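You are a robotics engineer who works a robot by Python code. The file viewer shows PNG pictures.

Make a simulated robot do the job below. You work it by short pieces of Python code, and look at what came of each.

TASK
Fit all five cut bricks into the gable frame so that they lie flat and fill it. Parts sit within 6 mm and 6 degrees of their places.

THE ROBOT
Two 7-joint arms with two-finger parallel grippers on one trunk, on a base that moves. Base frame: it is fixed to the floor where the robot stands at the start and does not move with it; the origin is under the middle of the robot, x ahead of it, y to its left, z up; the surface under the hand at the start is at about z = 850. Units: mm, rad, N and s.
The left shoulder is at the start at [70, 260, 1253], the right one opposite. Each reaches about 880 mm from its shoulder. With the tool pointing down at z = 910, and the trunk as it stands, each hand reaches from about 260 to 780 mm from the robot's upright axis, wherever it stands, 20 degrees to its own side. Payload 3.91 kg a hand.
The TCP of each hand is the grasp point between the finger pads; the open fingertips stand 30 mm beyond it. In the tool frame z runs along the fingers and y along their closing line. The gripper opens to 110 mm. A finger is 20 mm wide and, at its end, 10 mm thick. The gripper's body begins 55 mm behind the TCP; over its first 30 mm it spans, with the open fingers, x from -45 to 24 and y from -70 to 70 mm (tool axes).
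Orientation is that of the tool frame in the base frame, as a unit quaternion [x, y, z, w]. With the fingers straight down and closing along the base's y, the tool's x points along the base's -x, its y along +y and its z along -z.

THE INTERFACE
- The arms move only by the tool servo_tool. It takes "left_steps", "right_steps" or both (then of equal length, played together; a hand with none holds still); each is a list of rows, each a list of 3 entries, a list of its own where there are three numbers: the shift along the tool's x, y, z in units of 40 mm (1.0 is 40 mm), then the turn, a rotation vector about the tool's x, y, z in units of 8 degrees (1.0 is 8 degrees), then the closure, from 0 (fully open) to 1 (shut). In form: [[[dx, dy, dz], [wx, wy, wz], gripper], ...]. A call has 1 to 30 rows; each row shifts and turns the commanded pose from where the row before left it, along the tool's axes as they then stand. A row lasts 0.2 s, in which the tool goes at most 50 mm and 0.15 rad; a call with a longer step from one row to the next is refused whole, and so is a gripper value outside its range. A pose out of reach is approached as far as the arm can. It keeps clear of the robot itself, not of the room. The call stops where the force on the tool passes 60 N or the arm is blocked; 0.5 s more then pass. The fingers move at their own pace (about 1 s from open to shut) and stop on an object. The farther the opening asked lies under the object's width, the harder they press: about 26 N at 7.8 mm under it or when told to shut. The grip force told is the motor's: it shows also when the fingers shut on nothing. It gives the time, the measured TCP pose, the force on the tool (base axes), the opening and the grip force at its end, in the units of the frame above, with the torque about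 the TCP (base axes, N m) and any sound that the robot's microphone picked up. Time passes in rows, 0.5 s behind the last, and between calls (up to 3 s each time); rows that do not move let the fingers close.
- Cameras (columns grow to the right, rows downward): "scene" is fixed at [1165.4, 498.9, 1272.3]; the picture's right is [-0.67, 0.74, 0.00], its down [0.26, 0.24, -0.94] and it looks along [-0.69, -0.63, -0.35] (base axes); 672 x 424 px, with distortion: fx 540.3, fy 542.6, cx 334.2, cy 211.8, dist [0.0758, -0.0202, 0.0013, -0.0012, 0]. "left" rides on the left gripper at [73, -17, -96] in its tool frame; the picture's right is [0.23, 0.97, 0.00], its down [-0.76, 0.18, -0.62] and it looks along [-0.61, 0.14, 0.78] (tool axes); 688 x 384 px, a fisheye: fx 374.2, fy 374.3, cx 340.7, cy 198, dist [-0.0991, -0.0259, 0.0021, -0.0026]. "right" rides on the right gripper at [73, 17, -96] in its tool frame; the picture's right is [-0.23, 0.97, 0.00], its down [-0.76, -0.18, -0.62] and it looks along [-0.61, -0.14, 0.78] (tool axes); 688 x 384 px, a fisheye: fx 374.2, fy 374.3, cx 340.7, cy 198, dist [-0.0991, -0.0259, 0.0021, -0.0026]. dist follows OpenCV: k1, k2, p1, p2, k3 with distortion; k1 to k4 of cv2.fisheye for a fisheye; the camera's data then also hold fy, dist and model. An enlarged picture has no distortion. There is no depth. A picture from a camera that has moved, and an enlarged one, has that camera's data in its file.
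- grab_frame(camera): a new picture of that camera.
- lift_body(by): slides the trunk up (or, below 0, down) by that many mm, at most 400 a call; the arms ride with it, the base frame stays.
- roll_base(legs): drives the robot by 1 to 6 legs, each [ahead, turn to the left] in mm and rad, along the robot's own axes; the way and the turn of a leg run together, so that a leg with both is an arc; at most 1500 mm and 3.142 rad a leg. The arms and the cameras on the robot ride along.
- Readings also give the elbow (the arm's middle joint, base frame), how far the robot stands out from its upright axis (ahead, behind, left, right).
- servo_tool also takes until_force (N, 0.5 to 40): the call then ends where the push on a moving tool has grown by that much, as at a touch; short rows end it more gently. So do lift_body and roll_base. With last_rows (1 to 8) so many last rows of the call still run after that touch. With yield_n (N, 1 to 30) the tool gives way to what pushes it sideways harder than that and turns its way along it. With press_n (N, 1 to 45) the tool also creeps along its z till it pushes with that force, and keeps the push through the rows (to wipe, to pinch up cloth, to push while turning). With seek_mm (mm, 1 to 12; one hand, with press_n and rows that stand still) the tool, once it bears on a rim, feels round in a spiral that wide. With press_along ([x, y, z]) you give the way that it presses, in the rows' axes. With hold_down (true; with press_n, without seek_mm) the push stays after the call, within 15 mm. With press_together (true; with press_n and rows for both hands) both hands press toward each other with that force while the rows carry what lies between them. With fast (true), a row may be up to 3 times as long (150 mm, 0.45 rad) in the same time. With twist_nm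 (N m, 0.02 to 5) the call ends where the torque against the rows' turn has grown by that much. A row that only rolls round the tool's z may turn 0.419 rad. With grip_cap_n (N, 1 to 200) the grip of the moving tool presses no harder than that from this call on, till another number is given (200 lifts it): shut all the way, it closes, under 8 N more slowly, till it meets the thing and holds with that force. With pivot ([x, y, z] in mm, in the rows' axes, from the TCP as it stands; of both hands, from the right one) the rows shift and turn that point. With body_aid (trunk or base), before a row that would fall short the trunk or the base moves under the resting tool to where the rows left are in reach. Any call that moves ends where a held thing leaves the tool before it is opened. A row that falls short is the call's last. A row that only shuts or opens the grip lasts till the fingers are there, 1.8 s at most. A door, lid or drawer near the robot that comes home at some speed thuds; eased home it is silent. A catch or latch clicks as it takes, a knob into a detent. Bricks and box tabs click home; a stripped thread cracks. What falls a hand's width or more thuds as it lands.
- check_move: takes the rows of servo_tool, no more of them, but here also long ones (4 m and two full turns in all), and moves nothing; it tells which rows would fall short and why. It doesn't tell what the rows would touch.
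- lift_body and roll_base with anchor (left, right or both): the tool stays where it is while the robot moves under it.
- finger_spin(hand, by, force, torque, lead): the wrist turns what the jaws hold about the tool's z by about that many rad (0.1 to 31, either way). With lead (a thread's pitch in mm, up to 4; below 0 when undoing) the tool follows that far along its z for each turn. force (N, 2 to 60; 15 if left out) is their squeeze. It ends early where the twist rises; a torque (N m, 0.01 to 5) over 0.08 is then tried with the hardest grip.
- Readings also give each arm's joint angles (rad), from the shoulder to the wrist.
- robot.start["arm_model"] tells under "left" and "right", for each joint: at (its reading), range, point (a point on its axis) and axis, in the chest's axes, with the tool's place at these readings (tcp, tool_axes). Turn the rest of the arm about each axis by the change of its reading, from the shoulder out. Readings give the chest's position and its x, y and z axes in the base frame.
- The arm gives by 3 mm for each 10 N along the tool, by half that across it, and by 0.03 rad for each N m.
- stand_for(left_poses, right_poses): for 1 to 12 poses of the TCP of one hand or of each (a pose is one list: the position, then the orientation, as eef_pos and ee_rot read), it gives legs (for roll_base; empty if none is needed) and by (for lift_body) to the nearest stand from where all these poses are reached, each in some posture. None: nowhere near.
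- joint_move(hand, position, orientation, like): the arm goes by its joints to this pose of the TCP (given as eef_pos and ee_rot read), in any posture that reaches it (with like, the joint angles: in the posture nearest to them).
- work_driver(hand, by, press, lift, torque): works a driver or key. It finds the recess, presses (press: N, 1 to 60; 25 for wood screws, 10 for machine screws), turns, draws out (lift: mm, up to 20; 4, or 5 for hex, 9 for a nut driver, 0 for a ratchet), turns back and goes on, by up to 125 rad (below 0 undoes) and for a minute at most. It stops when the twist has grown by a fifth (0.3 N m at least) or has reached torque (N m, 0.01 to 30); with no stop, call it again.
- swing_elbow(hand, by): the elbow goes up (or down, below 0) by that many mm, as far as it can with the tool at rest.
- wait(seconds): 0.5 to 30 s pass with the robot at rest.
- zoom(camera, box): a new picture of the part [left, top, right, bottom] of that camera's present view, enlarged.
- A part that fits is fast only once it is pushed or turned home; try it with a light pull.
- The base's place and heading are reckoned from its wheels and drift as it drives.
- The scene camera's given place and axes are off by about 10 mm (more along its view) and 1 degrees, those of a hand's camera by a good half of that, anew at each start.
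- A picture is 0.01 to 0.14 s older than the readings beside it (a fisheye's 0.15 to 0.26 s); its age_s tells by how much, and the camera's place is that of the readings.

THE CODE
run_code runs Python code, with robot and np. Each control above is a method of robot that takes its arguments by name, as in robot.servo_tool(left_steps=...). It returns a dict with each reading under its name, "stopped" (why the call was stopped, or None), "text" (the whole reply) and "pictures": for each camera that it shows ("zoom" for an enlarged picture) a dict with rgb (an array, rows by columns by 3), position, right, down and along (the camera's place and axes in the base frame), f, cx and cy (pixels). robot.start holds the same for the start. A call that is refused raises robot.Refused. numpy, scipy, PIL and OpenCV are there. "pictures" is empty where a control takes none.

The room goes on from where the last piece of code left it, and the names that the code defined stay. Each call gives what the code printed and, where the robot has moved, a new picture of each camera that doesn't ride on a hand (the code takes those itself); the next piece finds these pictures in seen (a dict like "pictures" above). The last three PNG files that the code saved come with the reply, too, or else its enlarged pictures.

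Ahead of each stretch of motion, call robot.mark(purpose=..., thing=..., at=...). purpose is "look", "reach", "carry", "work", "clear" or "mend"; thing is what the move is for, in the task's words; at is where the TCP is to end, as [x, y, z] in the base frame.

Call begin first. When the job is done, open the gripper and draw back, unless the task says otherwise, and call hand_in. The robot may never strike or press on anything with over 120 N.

Request:
begin()

```text
The code runs in /workdir/runs/start0.
clock: 0.0
left_eef_pos: [314.6, 42.8, 1100.3]
left_ee_rot: [0.0, 1.0, 0.0, 0.0]
left_force: [-0.2, 0.0, -0.6]
left_ft_torque: [-0.01, 0.0, -0.03]
left_grip_width: 110.0
left_grasp_force: 0.0
left_joint angles: [2.087, 0.07, -1.642, 2.358, -1.169, 0.333, -2.374]
left_elbow: [400.9, 254.1, 1437.3]
right_eef_pos: [413.7, -328.1, 1200.4]
right_ee_rot: [0.001, 1.0, 0.0, 0.0]
right_force: [0.1, 0.4, 0.0]
right_ft_torque: [0.0, 0.03, 0.02]
right_grip_width: 109.9
right_grasp_force: 0.1
right_joint angles: [-0.454, 2.443, 0.717, 2.173, -1.121, 0.637, 2.833]
right_elbow: [223.6, -487.7, 1513.9]
trunk travel left (down, up): [-763.0, 177.0]
robot x, y, heading: [-1.2, -0.7, 0.002]
stands out: [485.0, 284.0, 328.0, 569.0]
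chest position: [0.1, -0.4, 1253.0]
chest axes: [[1.0, 0.0, -0.0001], [0.0, 1.0, 0.0001], [0.0001, -0.0001, 1.0]]
at 0 s; pictures: scene
```

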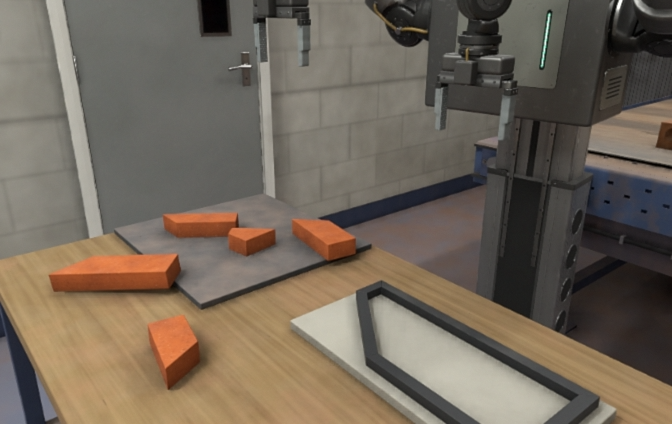

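```python
from PIL import Image
import cv2, json
print(robot.start.keys())
P={}
for c in ['scene','left','right']:
    r=robot.grab_frame(camera=c)
    p=r['pictures'][c]; P[c]=p
    print(c,{k:v for k,v in p.items() if k!='rgb'})
    Image.fromarray(p['rgb']).resize((p['rgb'].shape[1]*2,p['rgb'].shape[0]*2),Image.LANCZOS).save(c+'.png')
print(robot.start['arm_model'])
```

```text
dict_keys(['stopped', 'text', 'clock', 'left_eef_pos', 'left_ee_rot', 'left_force', 'left_ft_torque', 'left_grip_width', 'left_grasp_force', 'left_joint angles', 'left_elbow', 'right_eef_pos', 'right_ee_rot', 'right_force', 'right_ft_torque', 'right_grip_width', 'right_grasp_force', 'right_joint angles', 'right_elbow', 'trunk travel left (down, up)', 'robot x, y, heading', 'stands out', 'chest position', 'chest axes', 'pictures', 'arm_model'])
scene {'position': array([1165.4,  498.9, 1272.3]), 'right': array([-0.674 ,  0.7387,  0.    ]), 'down': array([ 0.2588,  0.2362, -0.9366]), 'along': array([-0.6919, -0.6313, -0.3504]), 'f': 540.3, 'cx': 334.2, 'cy': 211.8, 'fy': 542.6, 'dist': array([ 0.0758, -0.0202,  0.0013, -0.0012,  0.    ]), 'model': 'radial', 'age_s': 0.034}
left {'position': array([ 240.6,   26.1, 1195.8]), 'right': array([-0.2287,  0.9735,  0.0012]), 'down': array([0.7612, 0.1781, 0.6236]), 'along': array([ 0.6069,  0.1436, -0.7818]), 'f': 374.2, 'cx': 340.7, 'cy': 198.0, 'fy': 374.3, 'dist': array([-0.0991, -0.0259,  0.0021, -0.0026]), 'model': 'fisheye', 'age_s': 0.21}
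right {'position': array([ 340. , -311.6, 1295. ]), 'right': array([2.281e-01, 9.736e-01, 6.000e-04]), 'down': array([ 0.7608, -0.1787,  0.624 ]), 'along': array([ 0.6076, -0.1418, -0.7815]), 'f': 374.2, 'cx': 340.7, 'cy': 198.0, 'fy': 374.3, 'dist': array([-0.0991, -0.0259,  0.0021, -0.0026]), 'model': 'fisheye', 'age_s': 0.249}
{'left': {'at': [2.08689, 0.06929, -1.64253, 2.35811, -1.16989, 0.33336, -2.37347], 'range': [[-1.15192, 2.96706], [-0.40143, 2.56563], [-2.56563, 2.56563], [0.03491, 2.51327], [-1.46608, 1.46608], [-2.00713, 2.00713], [-3.00197, 3.00197]], 'point': [[69.8, 188.0, 0.1], [69.8, 260.3, 0.0], [168.3, 268.2, 55.9], [401.1, 255.7, 185.5], [295.2, 61.0, 110.1], [313.4, 43.3, 36.8], [313.5, 43.3, -18.2]], 'axis': [[0.0, -1.0, 0.0001], [-0.4936, 0.0001, 0.8697], [-0.8676, -0.0693, -0.4924], [0.488, 0.0715, -0.8699], [-0.68, 0.656, -0.3276], [0.6943, 0.7197, 0.0], [-0.0002, 0.0002, 1.0]], 'slides': [False, False, False, False, False, False, False], 'tcp': [313.5, 43.3, -153.2], 'tool_axes': [[-1.0, -0.0007, -0.0002], [-0.0007, 1.0, -0.0002], [0.0002, -0.0002, -1.0]]}, 'right': {'at': [-0.45413, 2.44364, 0.71768, 2.17259, -1.12068, 0.63722, 2.83354], 'range': [[-1.15192, 2.96706], [-0.40143, 2.56563], [-2.56563, 2.56563], [0.03491, 2.51327], [-1.46608, 1.46608], [-2.00713, 2.00713], [-3.00197, 3.00197]], 'point': [[69.8, -187.6, 0.1], [69.8, -260.0, 0.1], [108.0, -332.9, 78.3], [223.7, -487.5, 262.2], [368.3, -314.3, 199.7], [412.3, -328.3, 137.4], [412.3, -328.3, 82.4]], 'axis': [[0.0, -1.0, 0.0001], [-0.8987, 0.0001, 0.4385], [0.336, -0.6426, 0.6886], [-0.3786, 0.5773, 0.7234], [0.7652, -0.2444, 0.5956], [0.3041, 0.9526, 0.0003], [0.0008, 0.0, -1.0]], 'slides': [False, False, False, False, False, False, False], 'tcp': [412.4, -328.3, -52.6], 'tool_axes':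 [[-1.0, 0.0009, -0.0008], [0.0009, 1.0, 0.0], [0.0008, 0.0, -1.0]]}}
at 0 s; pictures: scene.png, left.png, right.png
```

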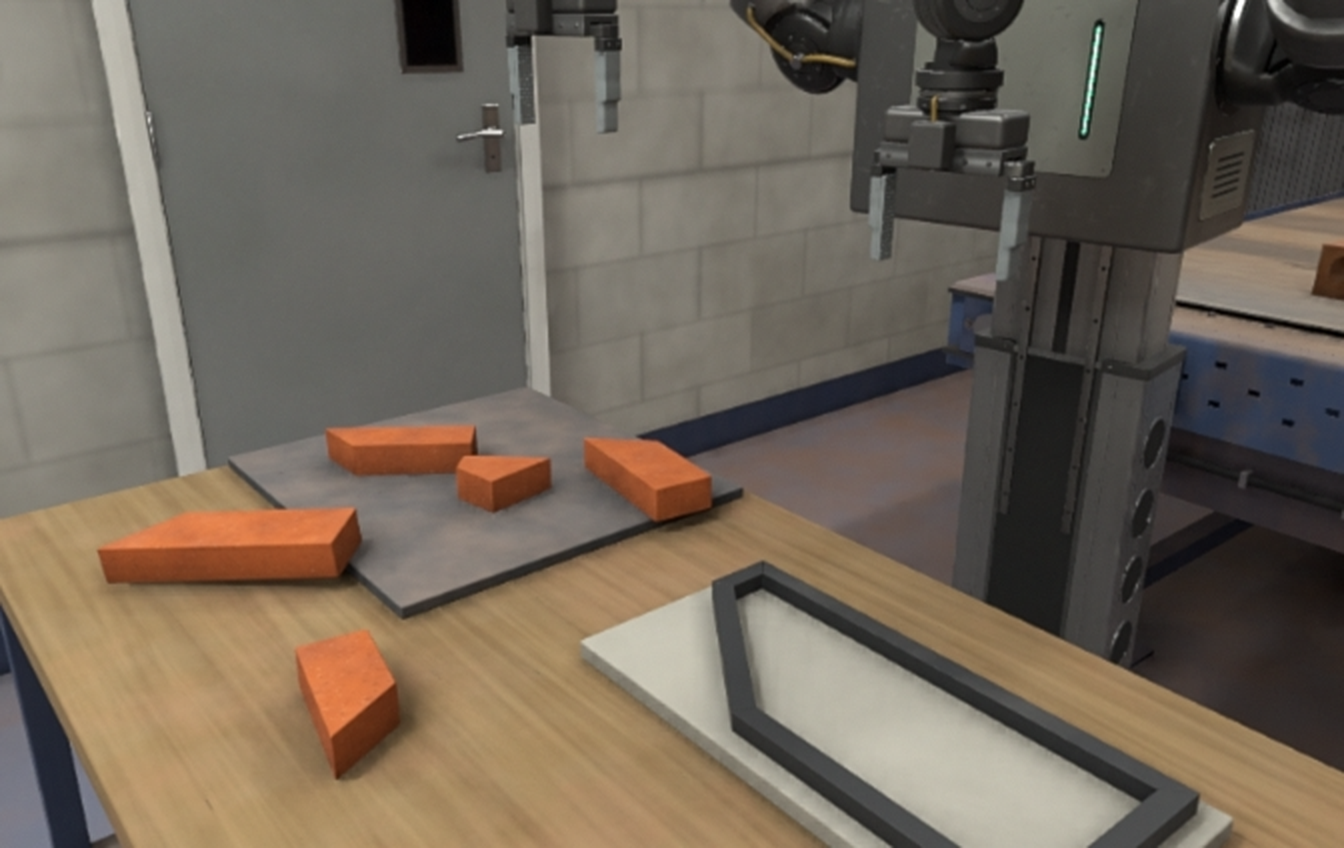

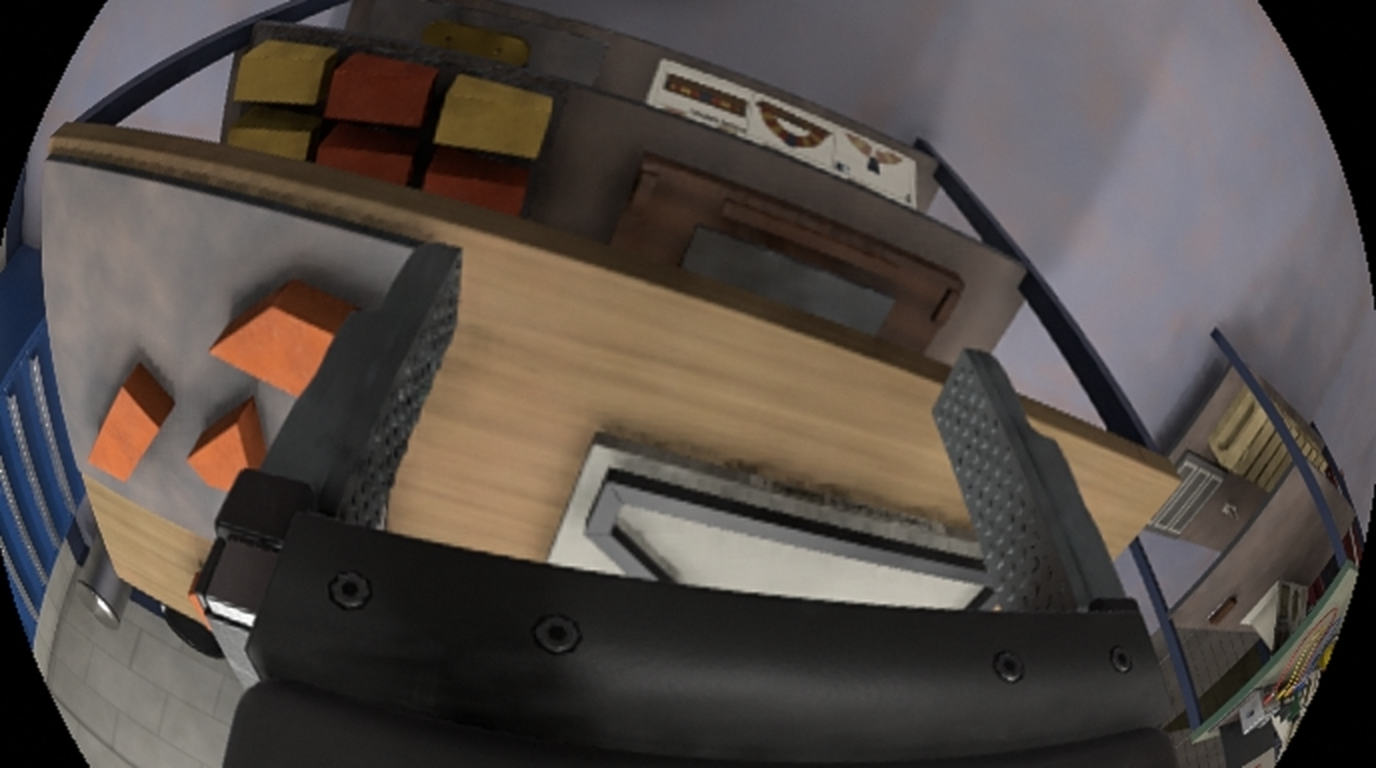

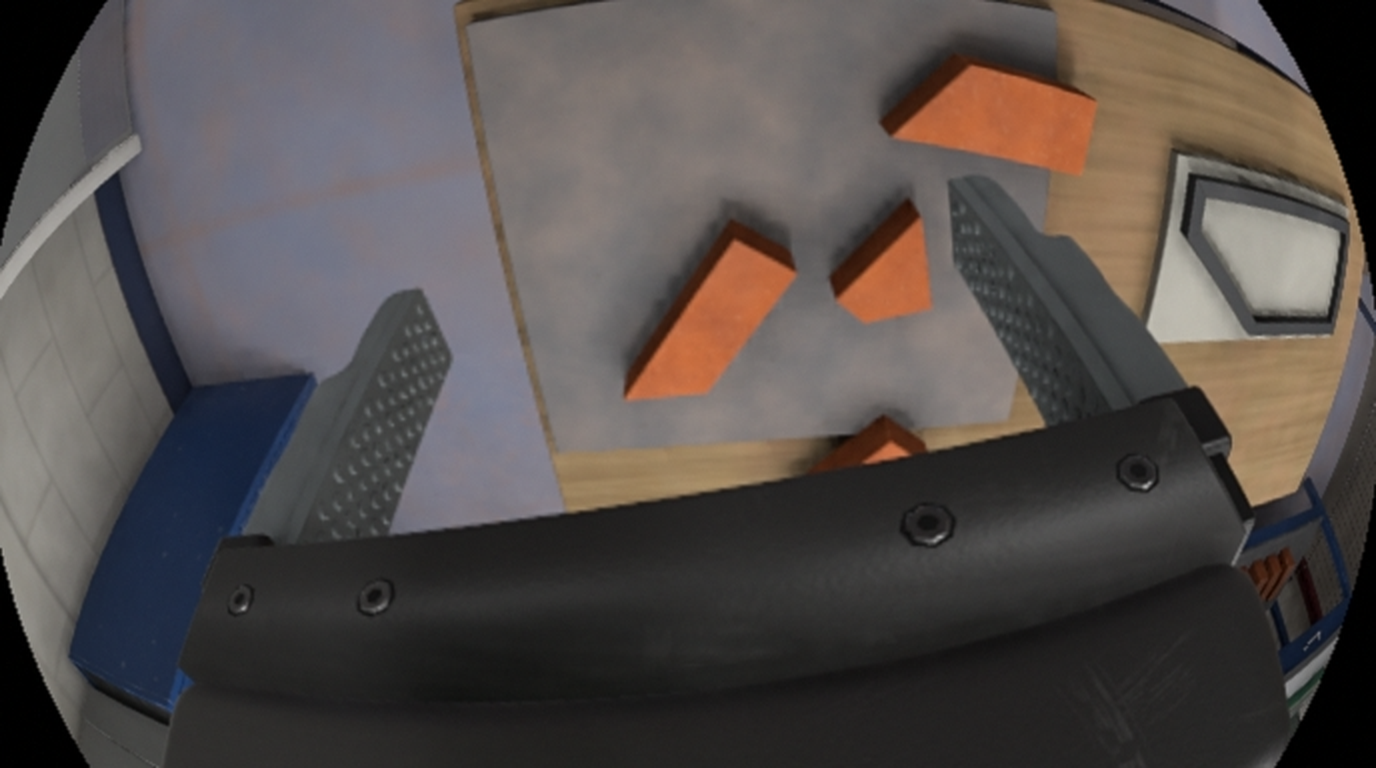

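```python
def Z(cam,box,name=None):
    r=robot.zoom(camera=cam,box=box); p=r['pictures']['zoom']
    if name: Image.fromarray(p['rgb']).save(name+'.png')
    return p
z1=Z('scene',[270,250,660,424],'z1')
z2=Z('scene',[140,180,390,310],'z2')
z3=Z('scene',[30,230,250,400],'z3')
for z in (z1,z2,z3): print({k:(v if k!='rgb' else v.shape) for k,v in z.items()})
```

```text
{'position': array([1165.4,  498.9, 1272.3]), 'right': array([-0.674 ,  0.7387,  0.    ]), 'down': array([ 0.2588,  0.2362, -0.9366]), 'along': array([-0.6919, -0.6313, -0.3504]), 'f': 948.4, 'cx': 112.4, 'cy': 54.7, 'age_s': 0.034, 'rgb': (422, 672, 3)}
{'position': array([1165.4,  498.9, 1272.3]), 'right': array([-0.674 ,  0.7387,  0.    ]), 'down': array([ 0.2588,  0.2362, -0.9366]), 'along': array([-0.6919, -0.6313, -0.3504]), 'f': 1464.6, 'cx': 520.7, 'cy': 122.0, 'age_s': 0.034, 'rgb': (422, 672, 3)}
{'position': array([1165.4,  498.9, 1272.3]), 'right': array([-0.674 ,  0.7387,  0.    ]), 'down': array([ 0.2588,  0.2362, -0.9366]), 'along': array([-0.6919, -0.6313, -0.3504]), 'f': 1361.6, 'cx': 815.3, 'cy': -44.3, 'age_s': 0.034, 'rgb': (422, 672, 3)}
at 0 s; pictures: z1.png, z2.png, z3.png
```

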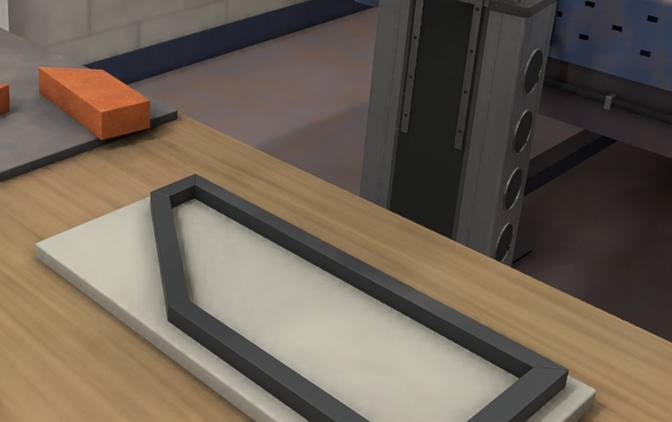

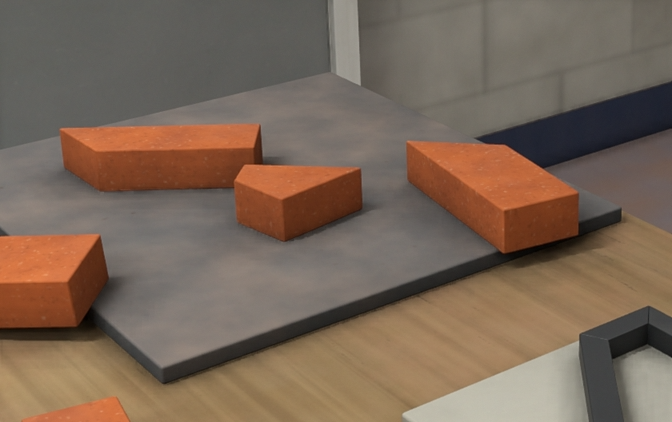

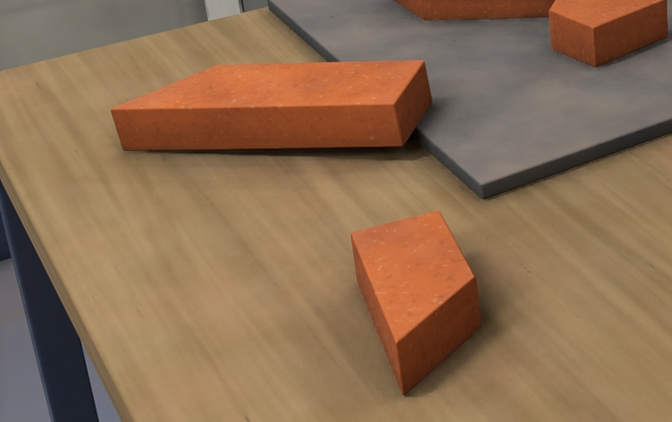

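```python
from scipy.spatial.transform import Rotation as Rot
from scipy.optimize import least_squares
def camR(p): return np.array([p['right'],p['down'],p['along']]).T
def ray(p,uv):
    uv=np.atleast_2d(np.array(uv,float))
    K=np.array([[p['f'],0,p['cx']],[0,p.get('fy',p['f']),p['cy']],[0,0,1]])
    m=p.get('model')
    if m=='fisheye': n=cv2.fisheye.undistortPoints(uv.reshape(-1,1,2),K,np.array(p['dist'],float)).reshape(-1,2)
    elif m=='radial': n=cv2.undistortPoints(uv.reshape(-1,1,2),K,np.array(p['dist'],float)).reshape(-1,2)
    else: n=(uv-[p['cx'],p['cy']])/p['f']
    d=np.c_[n,np.ones(len(n))]@camR(p).T
    return d/np.linalg.norm(d,axis=1,keepdims=True)
def proj(p,X):
    X=np.atleast_2d(np.array(X,float))
    c=(X-p['position'])@camR(p)
    K=np.array([[p['f'],0,p['cx']],[0,p.get('fy',p['f']),p['cy']],[0,0,1]])
    m=p.get('model')
    if m=='fisheye': return cv2.fisheye.projectPoints(c.reshape(-1,1,3),np.zeros(3),np.zeros(3),K,np.array(p['dist'],float))[0].reshape(-1,2)
    if m=='radial': return cv2.projectPoints(c.reshape(-1,1,3),np.zeros(3),np.zeros(3),K,np.array(p['dist'],float))[0].reshape(-1,2)
    return c[:,:2]/c[:,2:]*p['f']+[p['cx'],p['cy']]
def onz(p,uv,z):
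    d=ray(p,uv); t=(z-p['position'][2])/d[:,2]
    return p['position']+d*t[:,None]
def big(p,name,s=2):
    Image.fromarray(p['rgb']).resize((p['rgb'].shape[1]*s,p['rgb'].shape[0]*s),Image.BICUBIC).save(name+'.png')
zA=Z('scene',[40,235,200,310]); big(zA,'a')
zB=Z('scene',[120,300,230,400]); big(zB,'b')
zC=Z('scene',[155,195,285,270]); big(zC,'c')
```

```text
at 0 s; pictures: a.png, b.png, c.png
```

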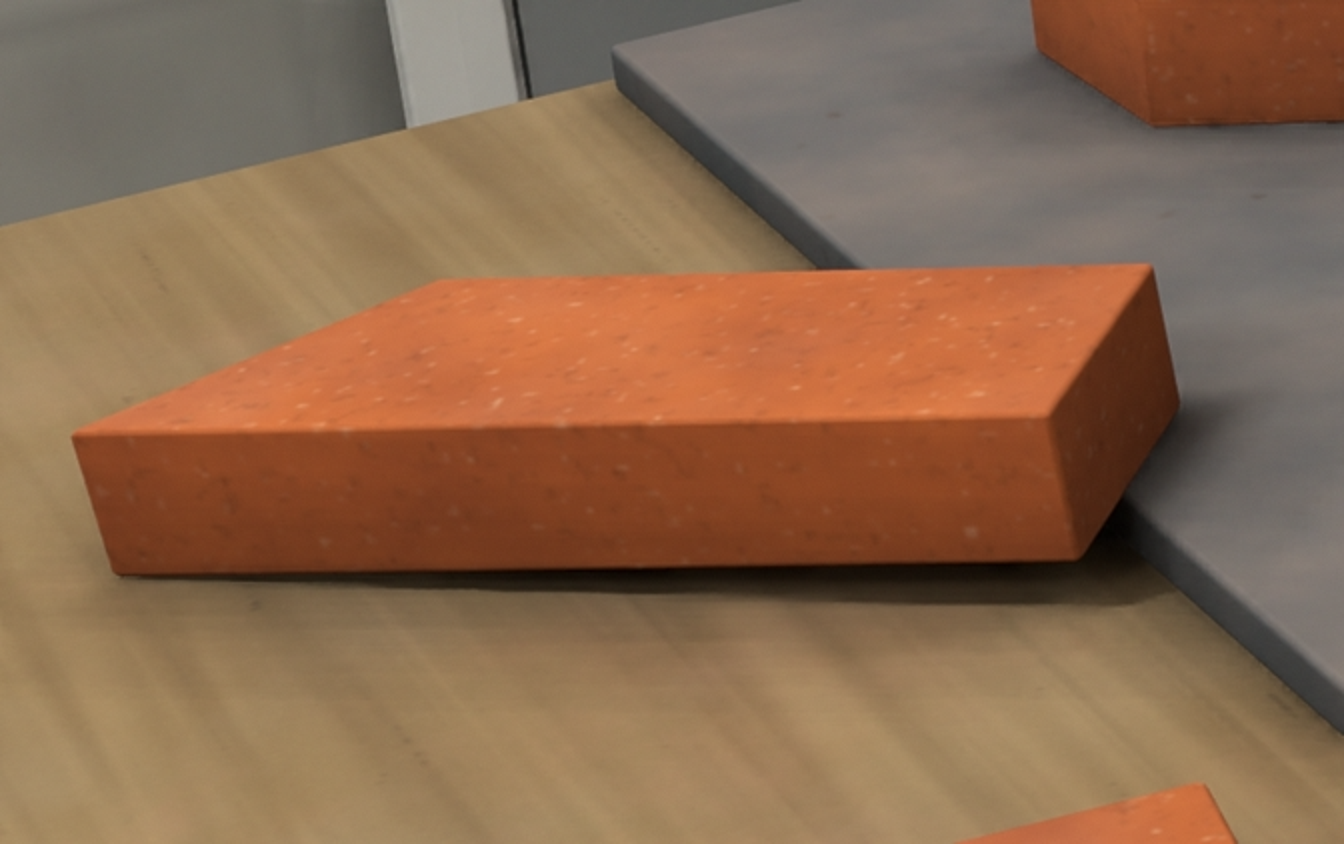

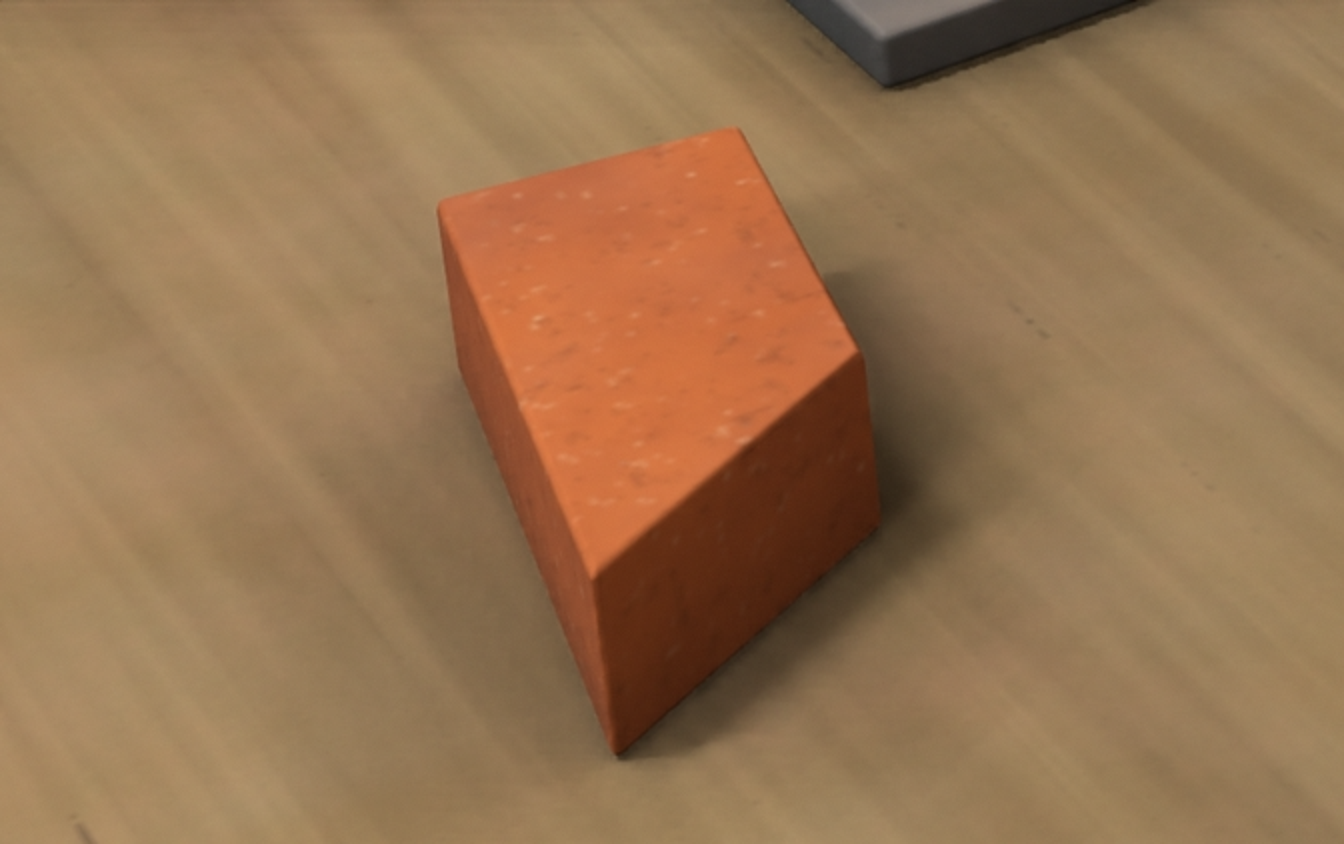

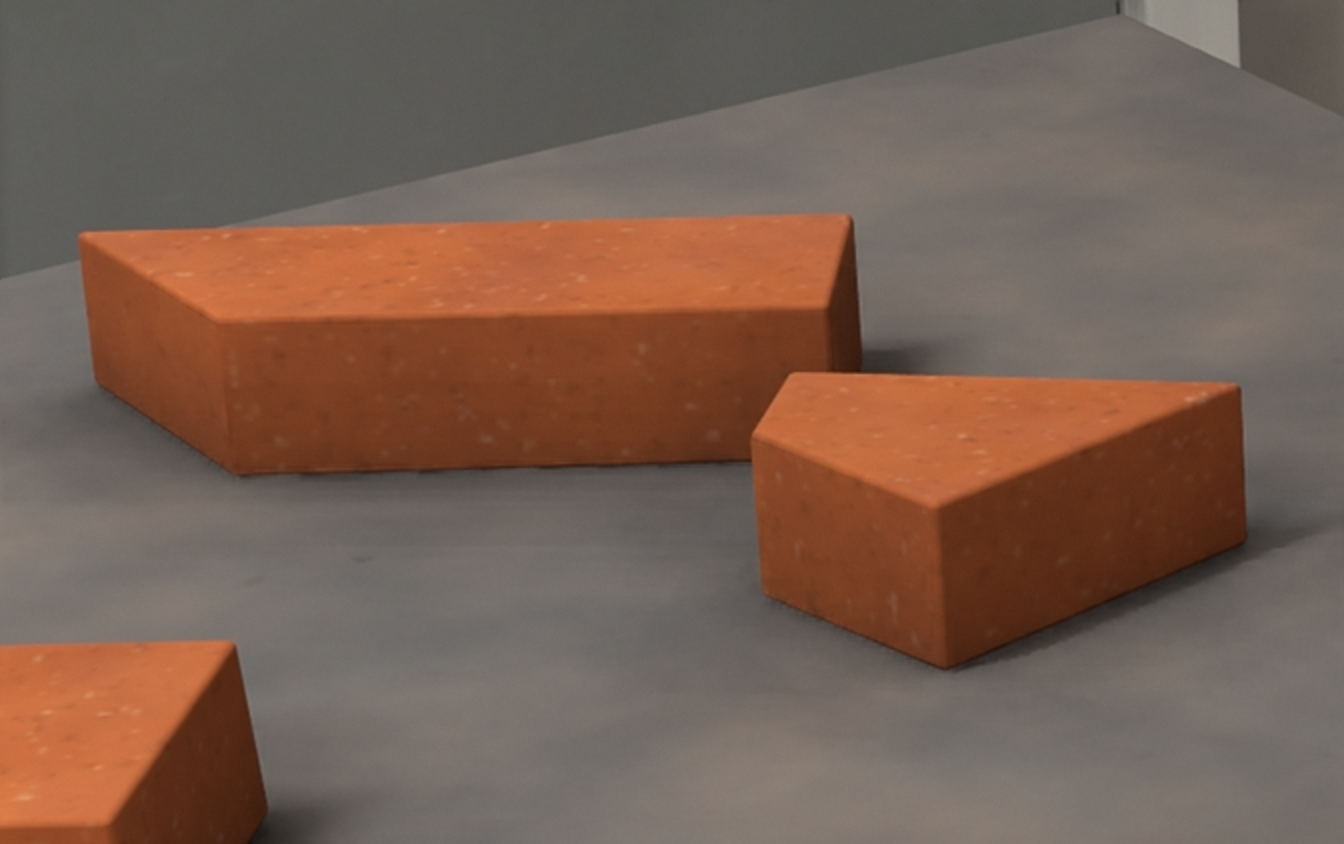

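```python
zD=Z('scene',[275,205,385,275]); big(zD,'d')
zE=Z('scene',[280,270,450,380]); big(zE,'e')
zF=Z('scene',[460,330,630,424]); big(zF,'f')
```

```text
at 0 s; pictures: d.png, e.png, f.png
```

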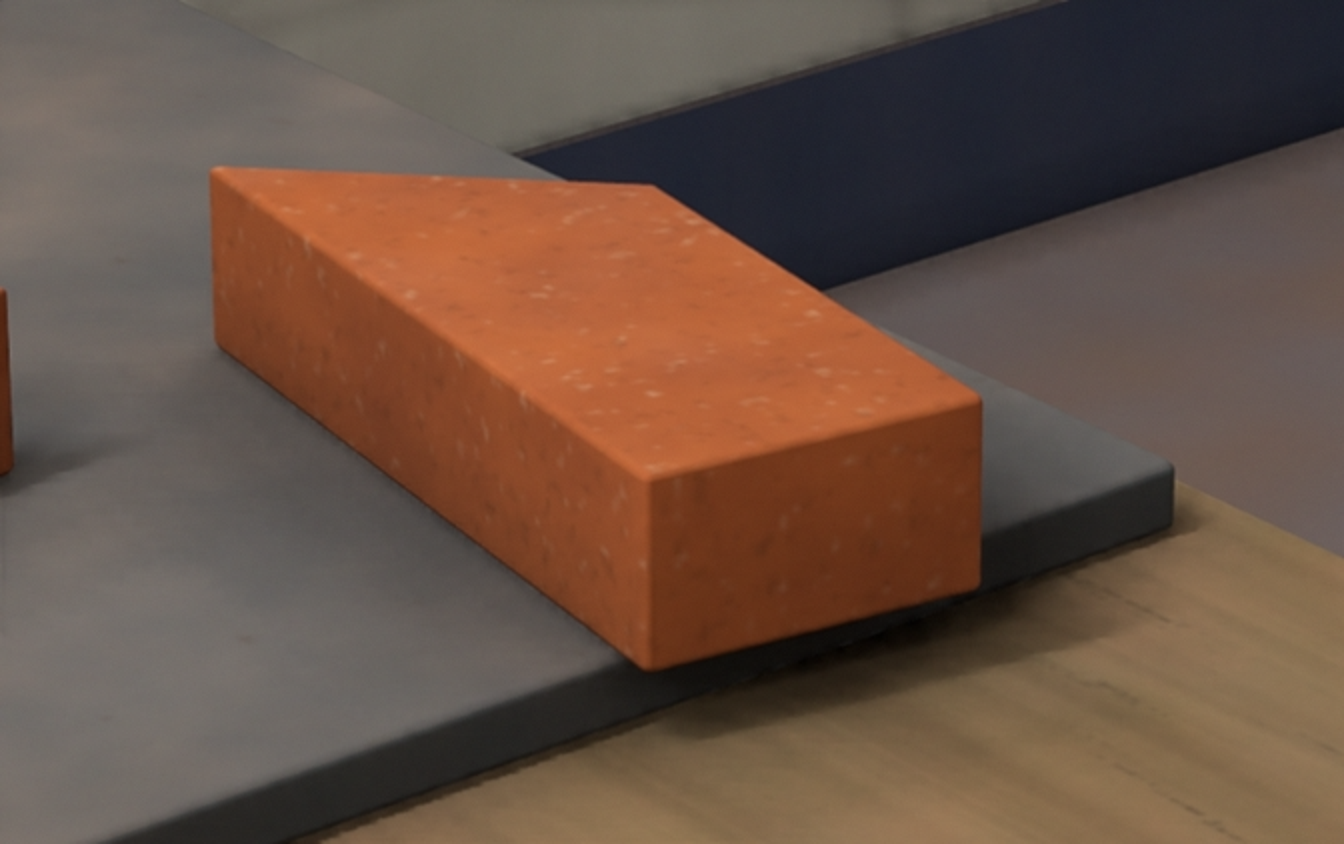

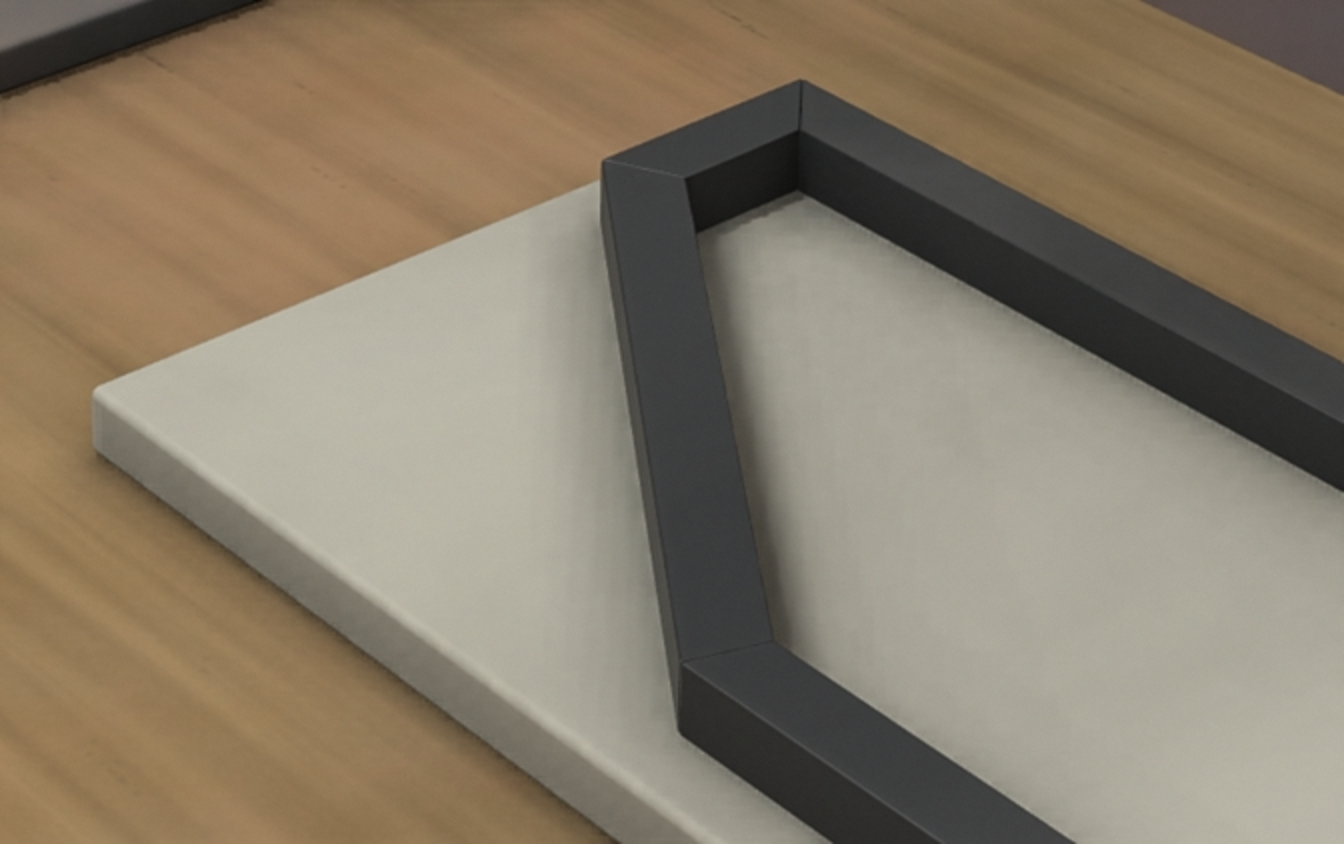

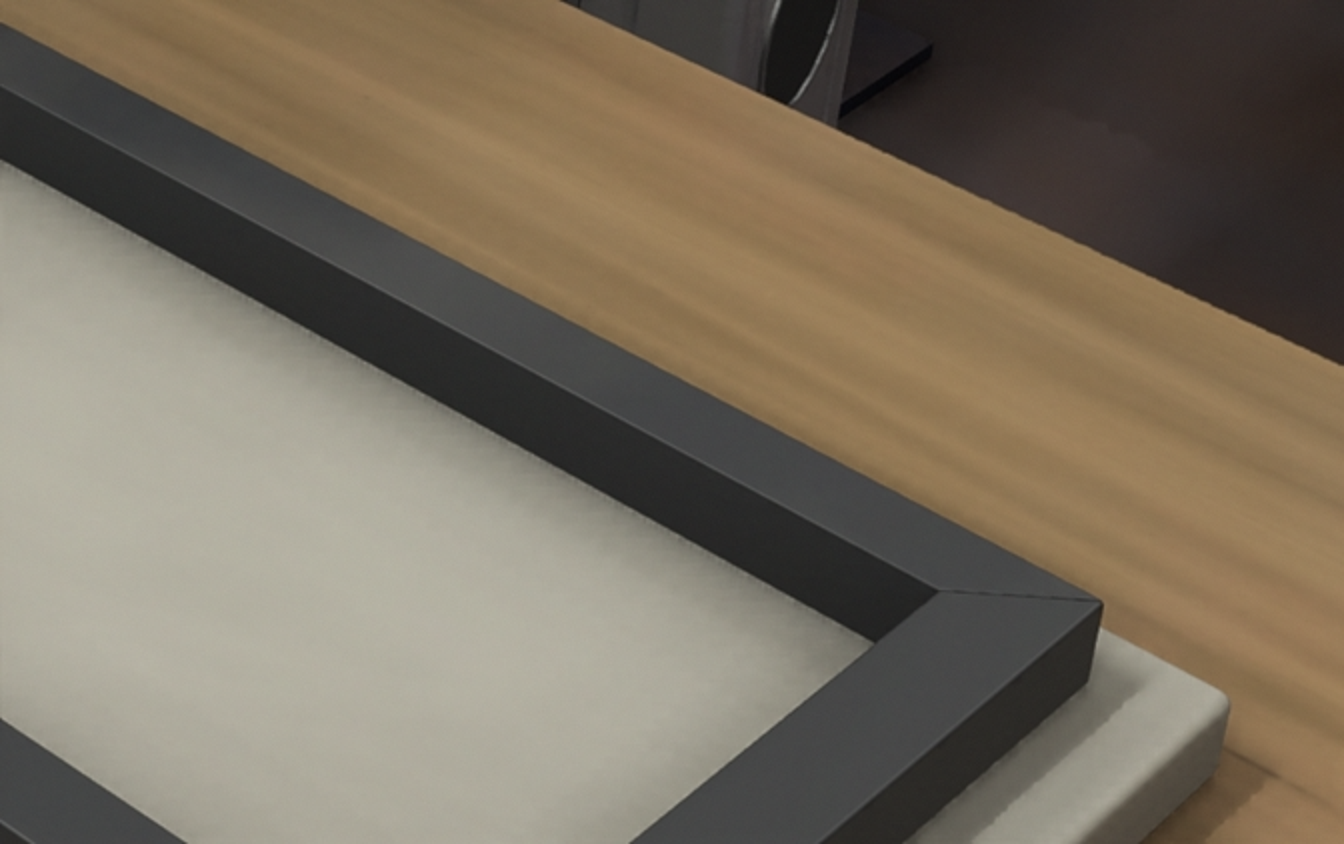

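```python
rA=Z('right',[300,85,480,210]); big(rA,'ra')
rB=Z('right',[425,10,565,100]); big(rB,'rb')
rC=Z('right',[560,60,688,185]); big(rC,'rc')
for z in (rA,rB,rC): print({k:(v if k!='rgb' else v.shape) for k,v in z.items()})
```

```text
{'position': array([ 340. , -311.6, 1295. ]), 'right': array([2.281e-01, 9.736e-01, 6.000e-04]), 'down': array([ 0.7608, -0.1787,  0.624 ]), 'along': array([ 0.6076, -0.1418, -0.7815]), 'f': 1298.5, 'cx': 147.8, 'cy': 540.5, 'age_s': 0.249, 'rgb': (688, 688, 3)}
{'position': array([ 340. , -311.6, 1295. ]), 'right': array([2.281e-01, 9.736e-01, 6.000e-04]), 'down': array([ 0.7608, -0.1787,  0.624 ]), 'along': array([ 0.6076, -0.1418, -0.7815]), 'f': 1065.7, 'cx': -253.4, 'cy': 885.4, 'age_s': 0.249, 'rgb': (688, 688, 3)}
{'position': array([ 340. , -311.6, 1295. ]), 'right': array([2.281e-01, 9.736e-01, 6.000e-04]), 'down': array([ 0.7608, -0.1787,  0.624 ]), 'along': array([ 0.6076, -0.1418, -0.7815]), 'f': 327.2, 'cx': -13.8, 'cy': 701.5, 'age_s': 0.249, 'rgb': (688, 688, 3)}
at 0 s; pictures: ra.png, rb.png, rc.png
```

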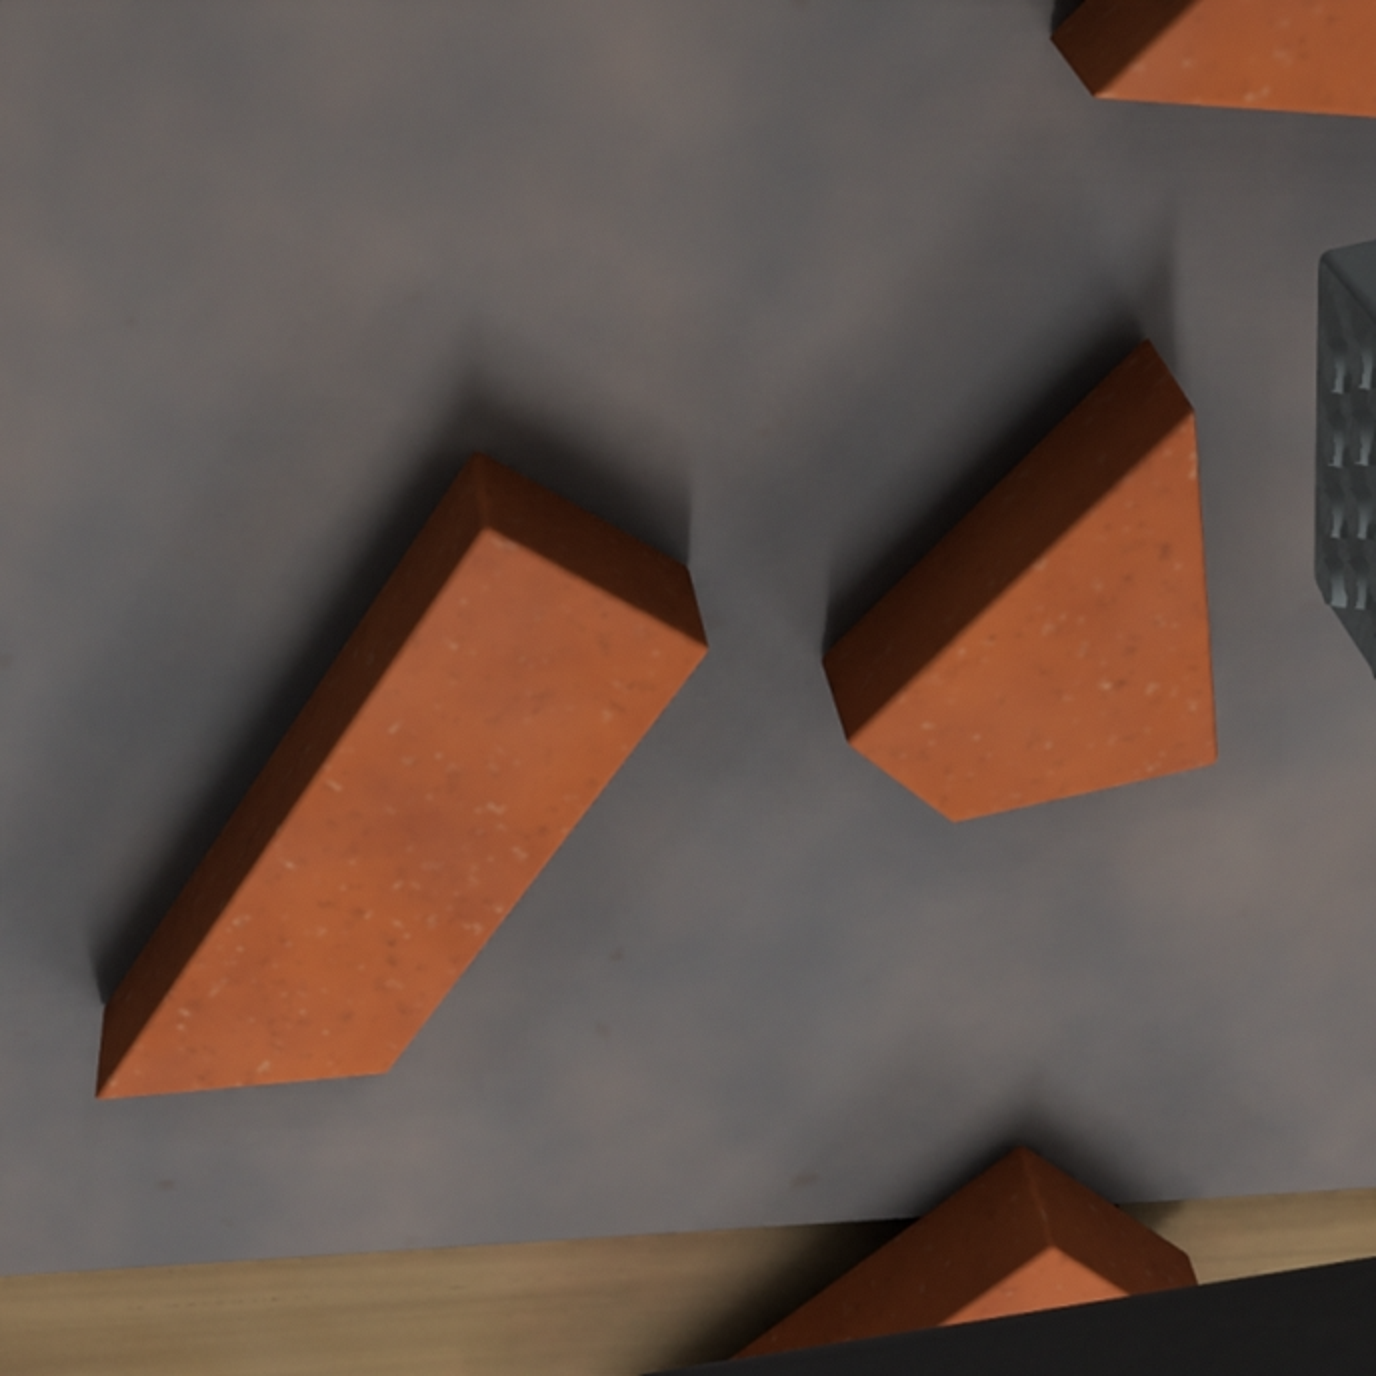

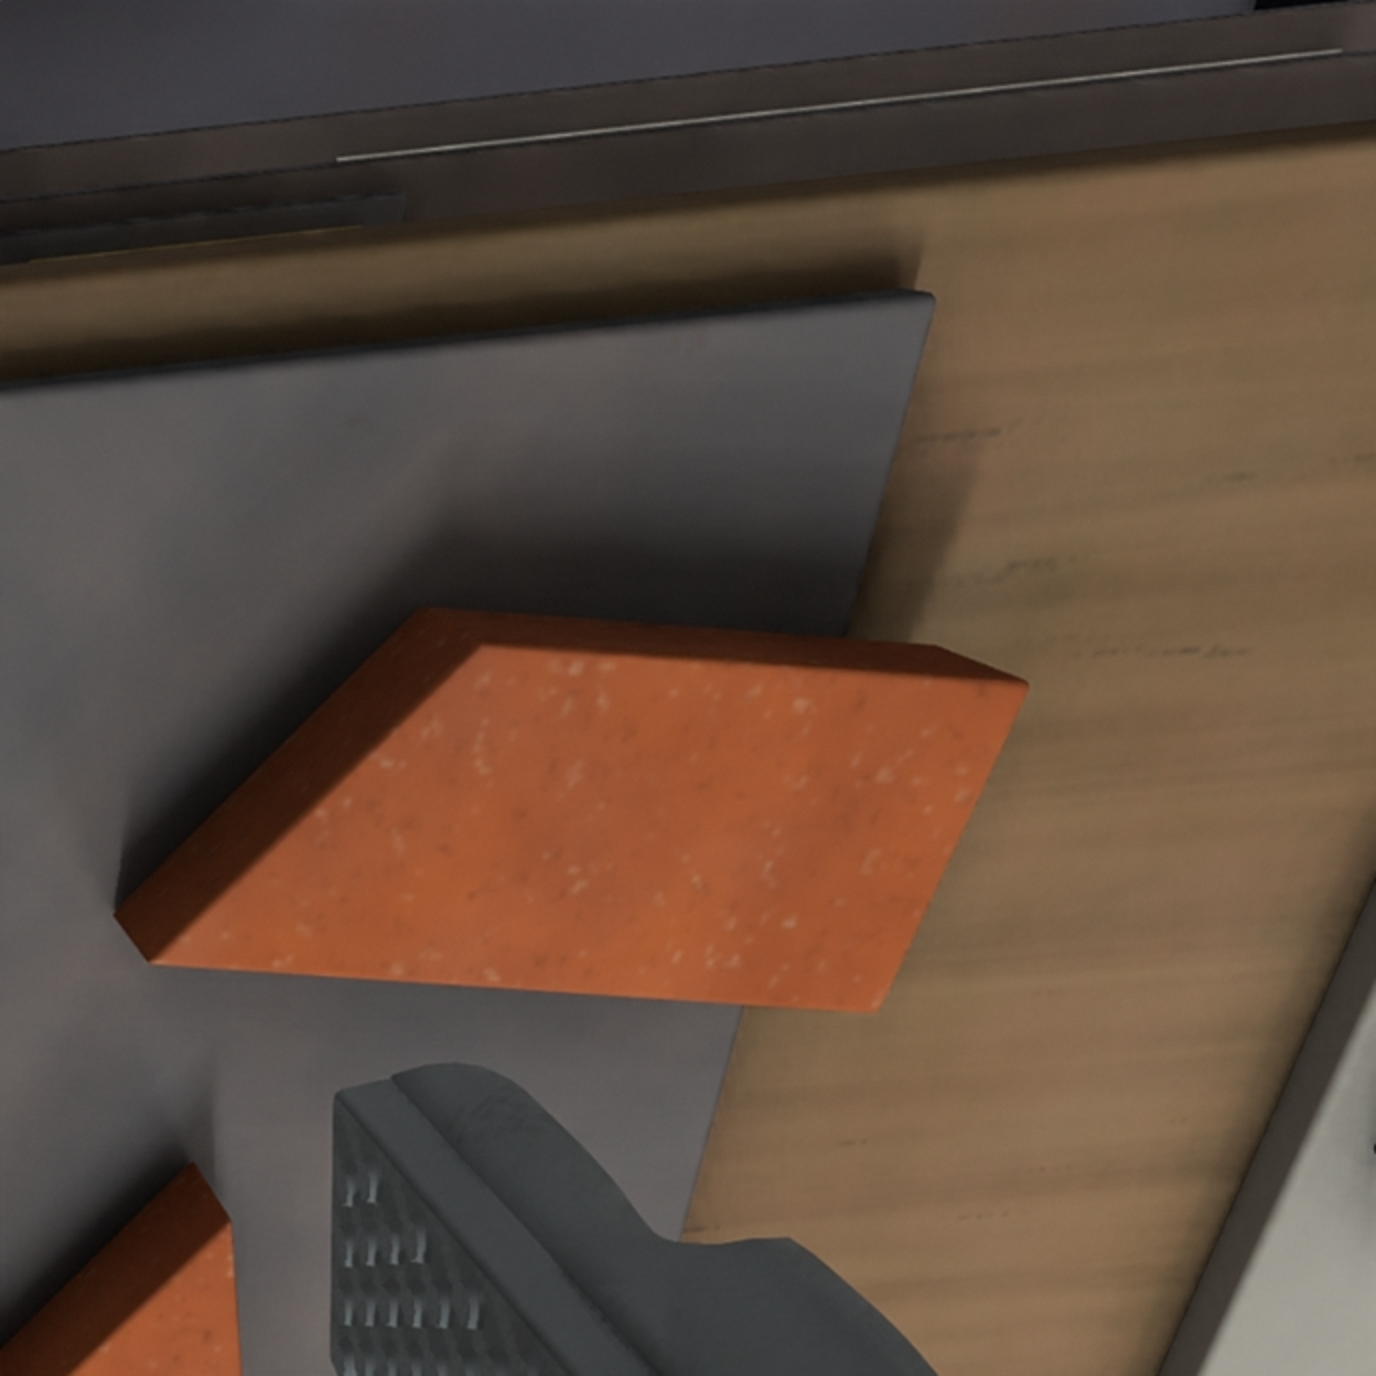

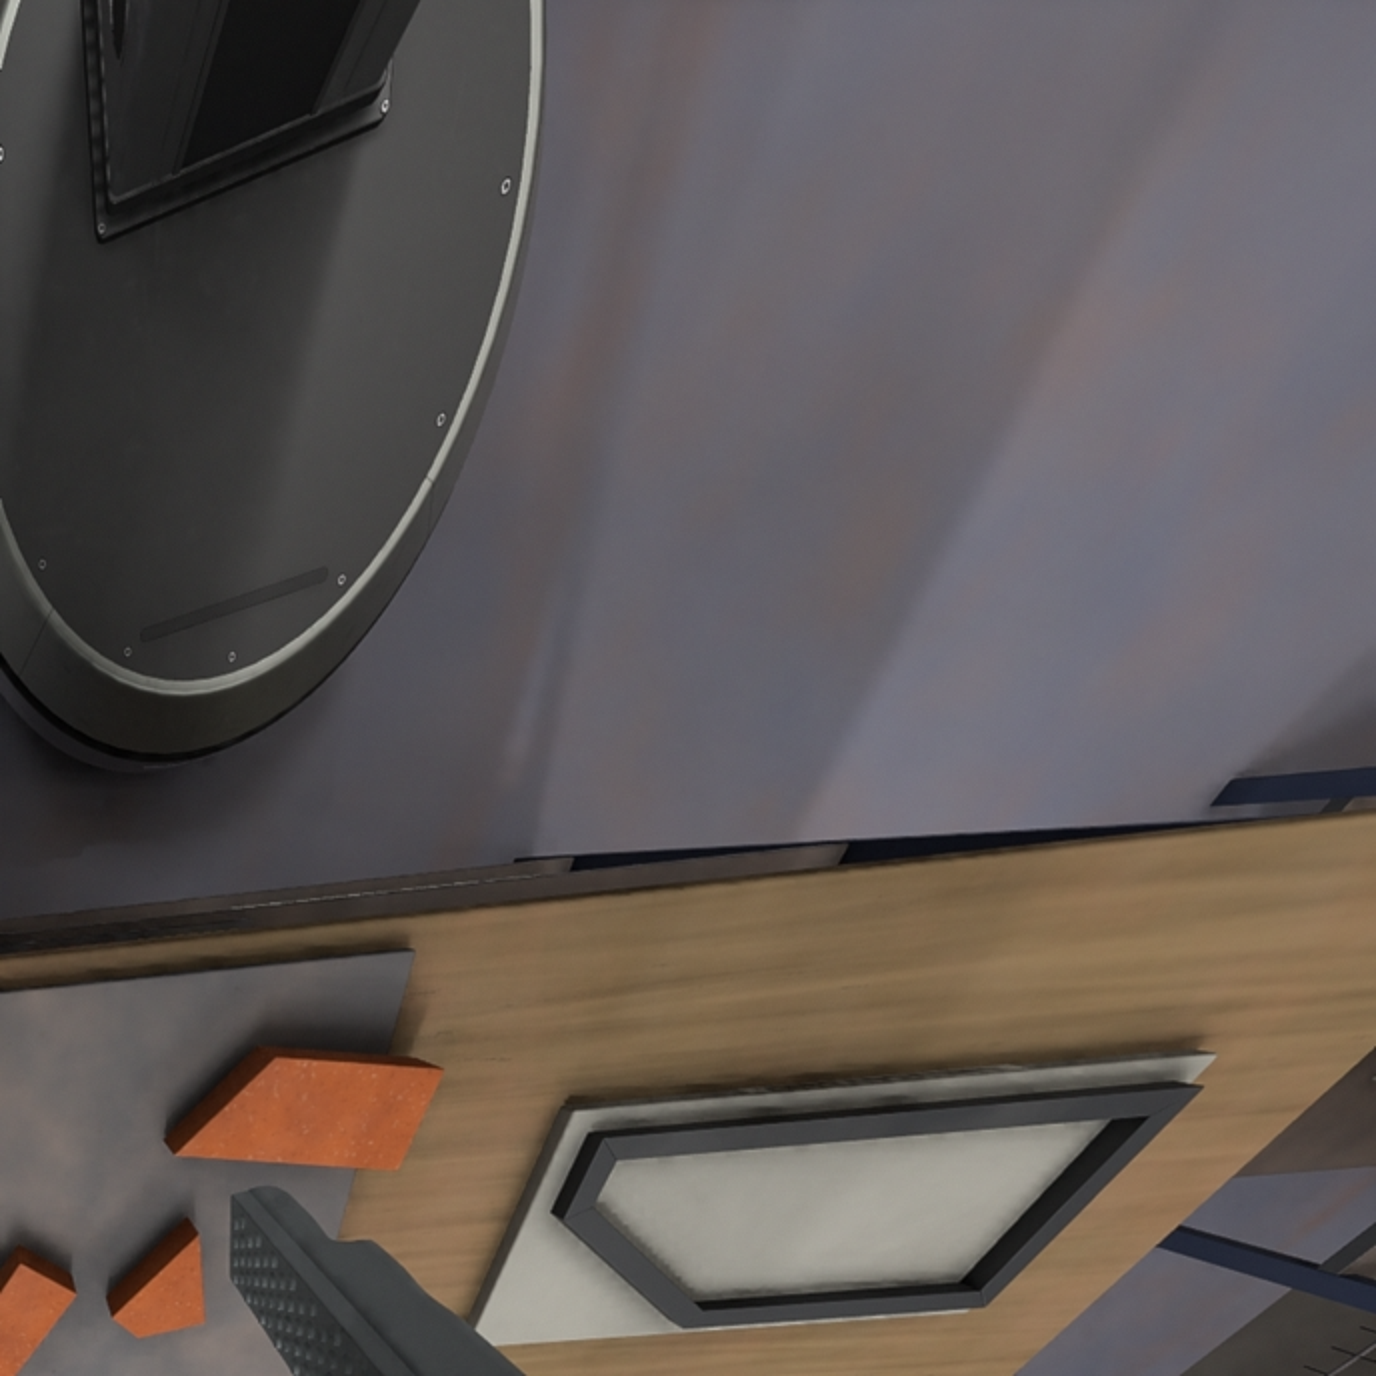

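```python
rD=Z('right',[590,85,650,172]); big(rD,'rd')
rE=Z('right',[635,95,675,170]); big(rE,'re')
lA=Z('left',[270,205,500,315]); big(lA,'la')
for z in (rD,rE,lA): print({k:(v if k!='rgb' else v.shape) for k,v in z.items()})
```

```text
{'position': array([ 340. , -311.6, 1295. ]), 'right': array([2.281e-01, 9.736e-01, 6.000e-04]), 'down': array([ 0.7608, -0.1787,  0.624 ]), 'along': array([ 0.6076, -0.1418, -0.7815]), 'f': 1074.6, 'cx': -918.6, 'cy': 685.0, 'age_s': 0.249, 'rgb': (688, 688, 3)}
{'position': array([ 340. , -311.6, 1295. ]), 'right': array([2.281e-01, 9.736e-01, 6.000e-04]), 'down': array([ 0.7608, -0.1787,  0.624 ]), 'along': array([ 0.6076, -0.1418, -0.7815]), 'f': 338.5, 'cx': -37.9, 'cy': 725.6, 'age_s': 0.249, 'rgb': (688, 688, 3)}
{'position': array([ 240.6,   26.1, 1195.8]), 'right': array([-0.2287,  0.9735,  0.0012]), 'down': array([0.7612, 0.1781, 0.6236]), 'along': array([ 0.6069,  0.1436, -0.7818]), 'f': 996.7, 'cx': 200.2, 'cy': 155.5, 'age_s': 0.21, 'rgb': (688, 688, 3)}
at 0 s; pictures: rd.png, re.png, la.png
```

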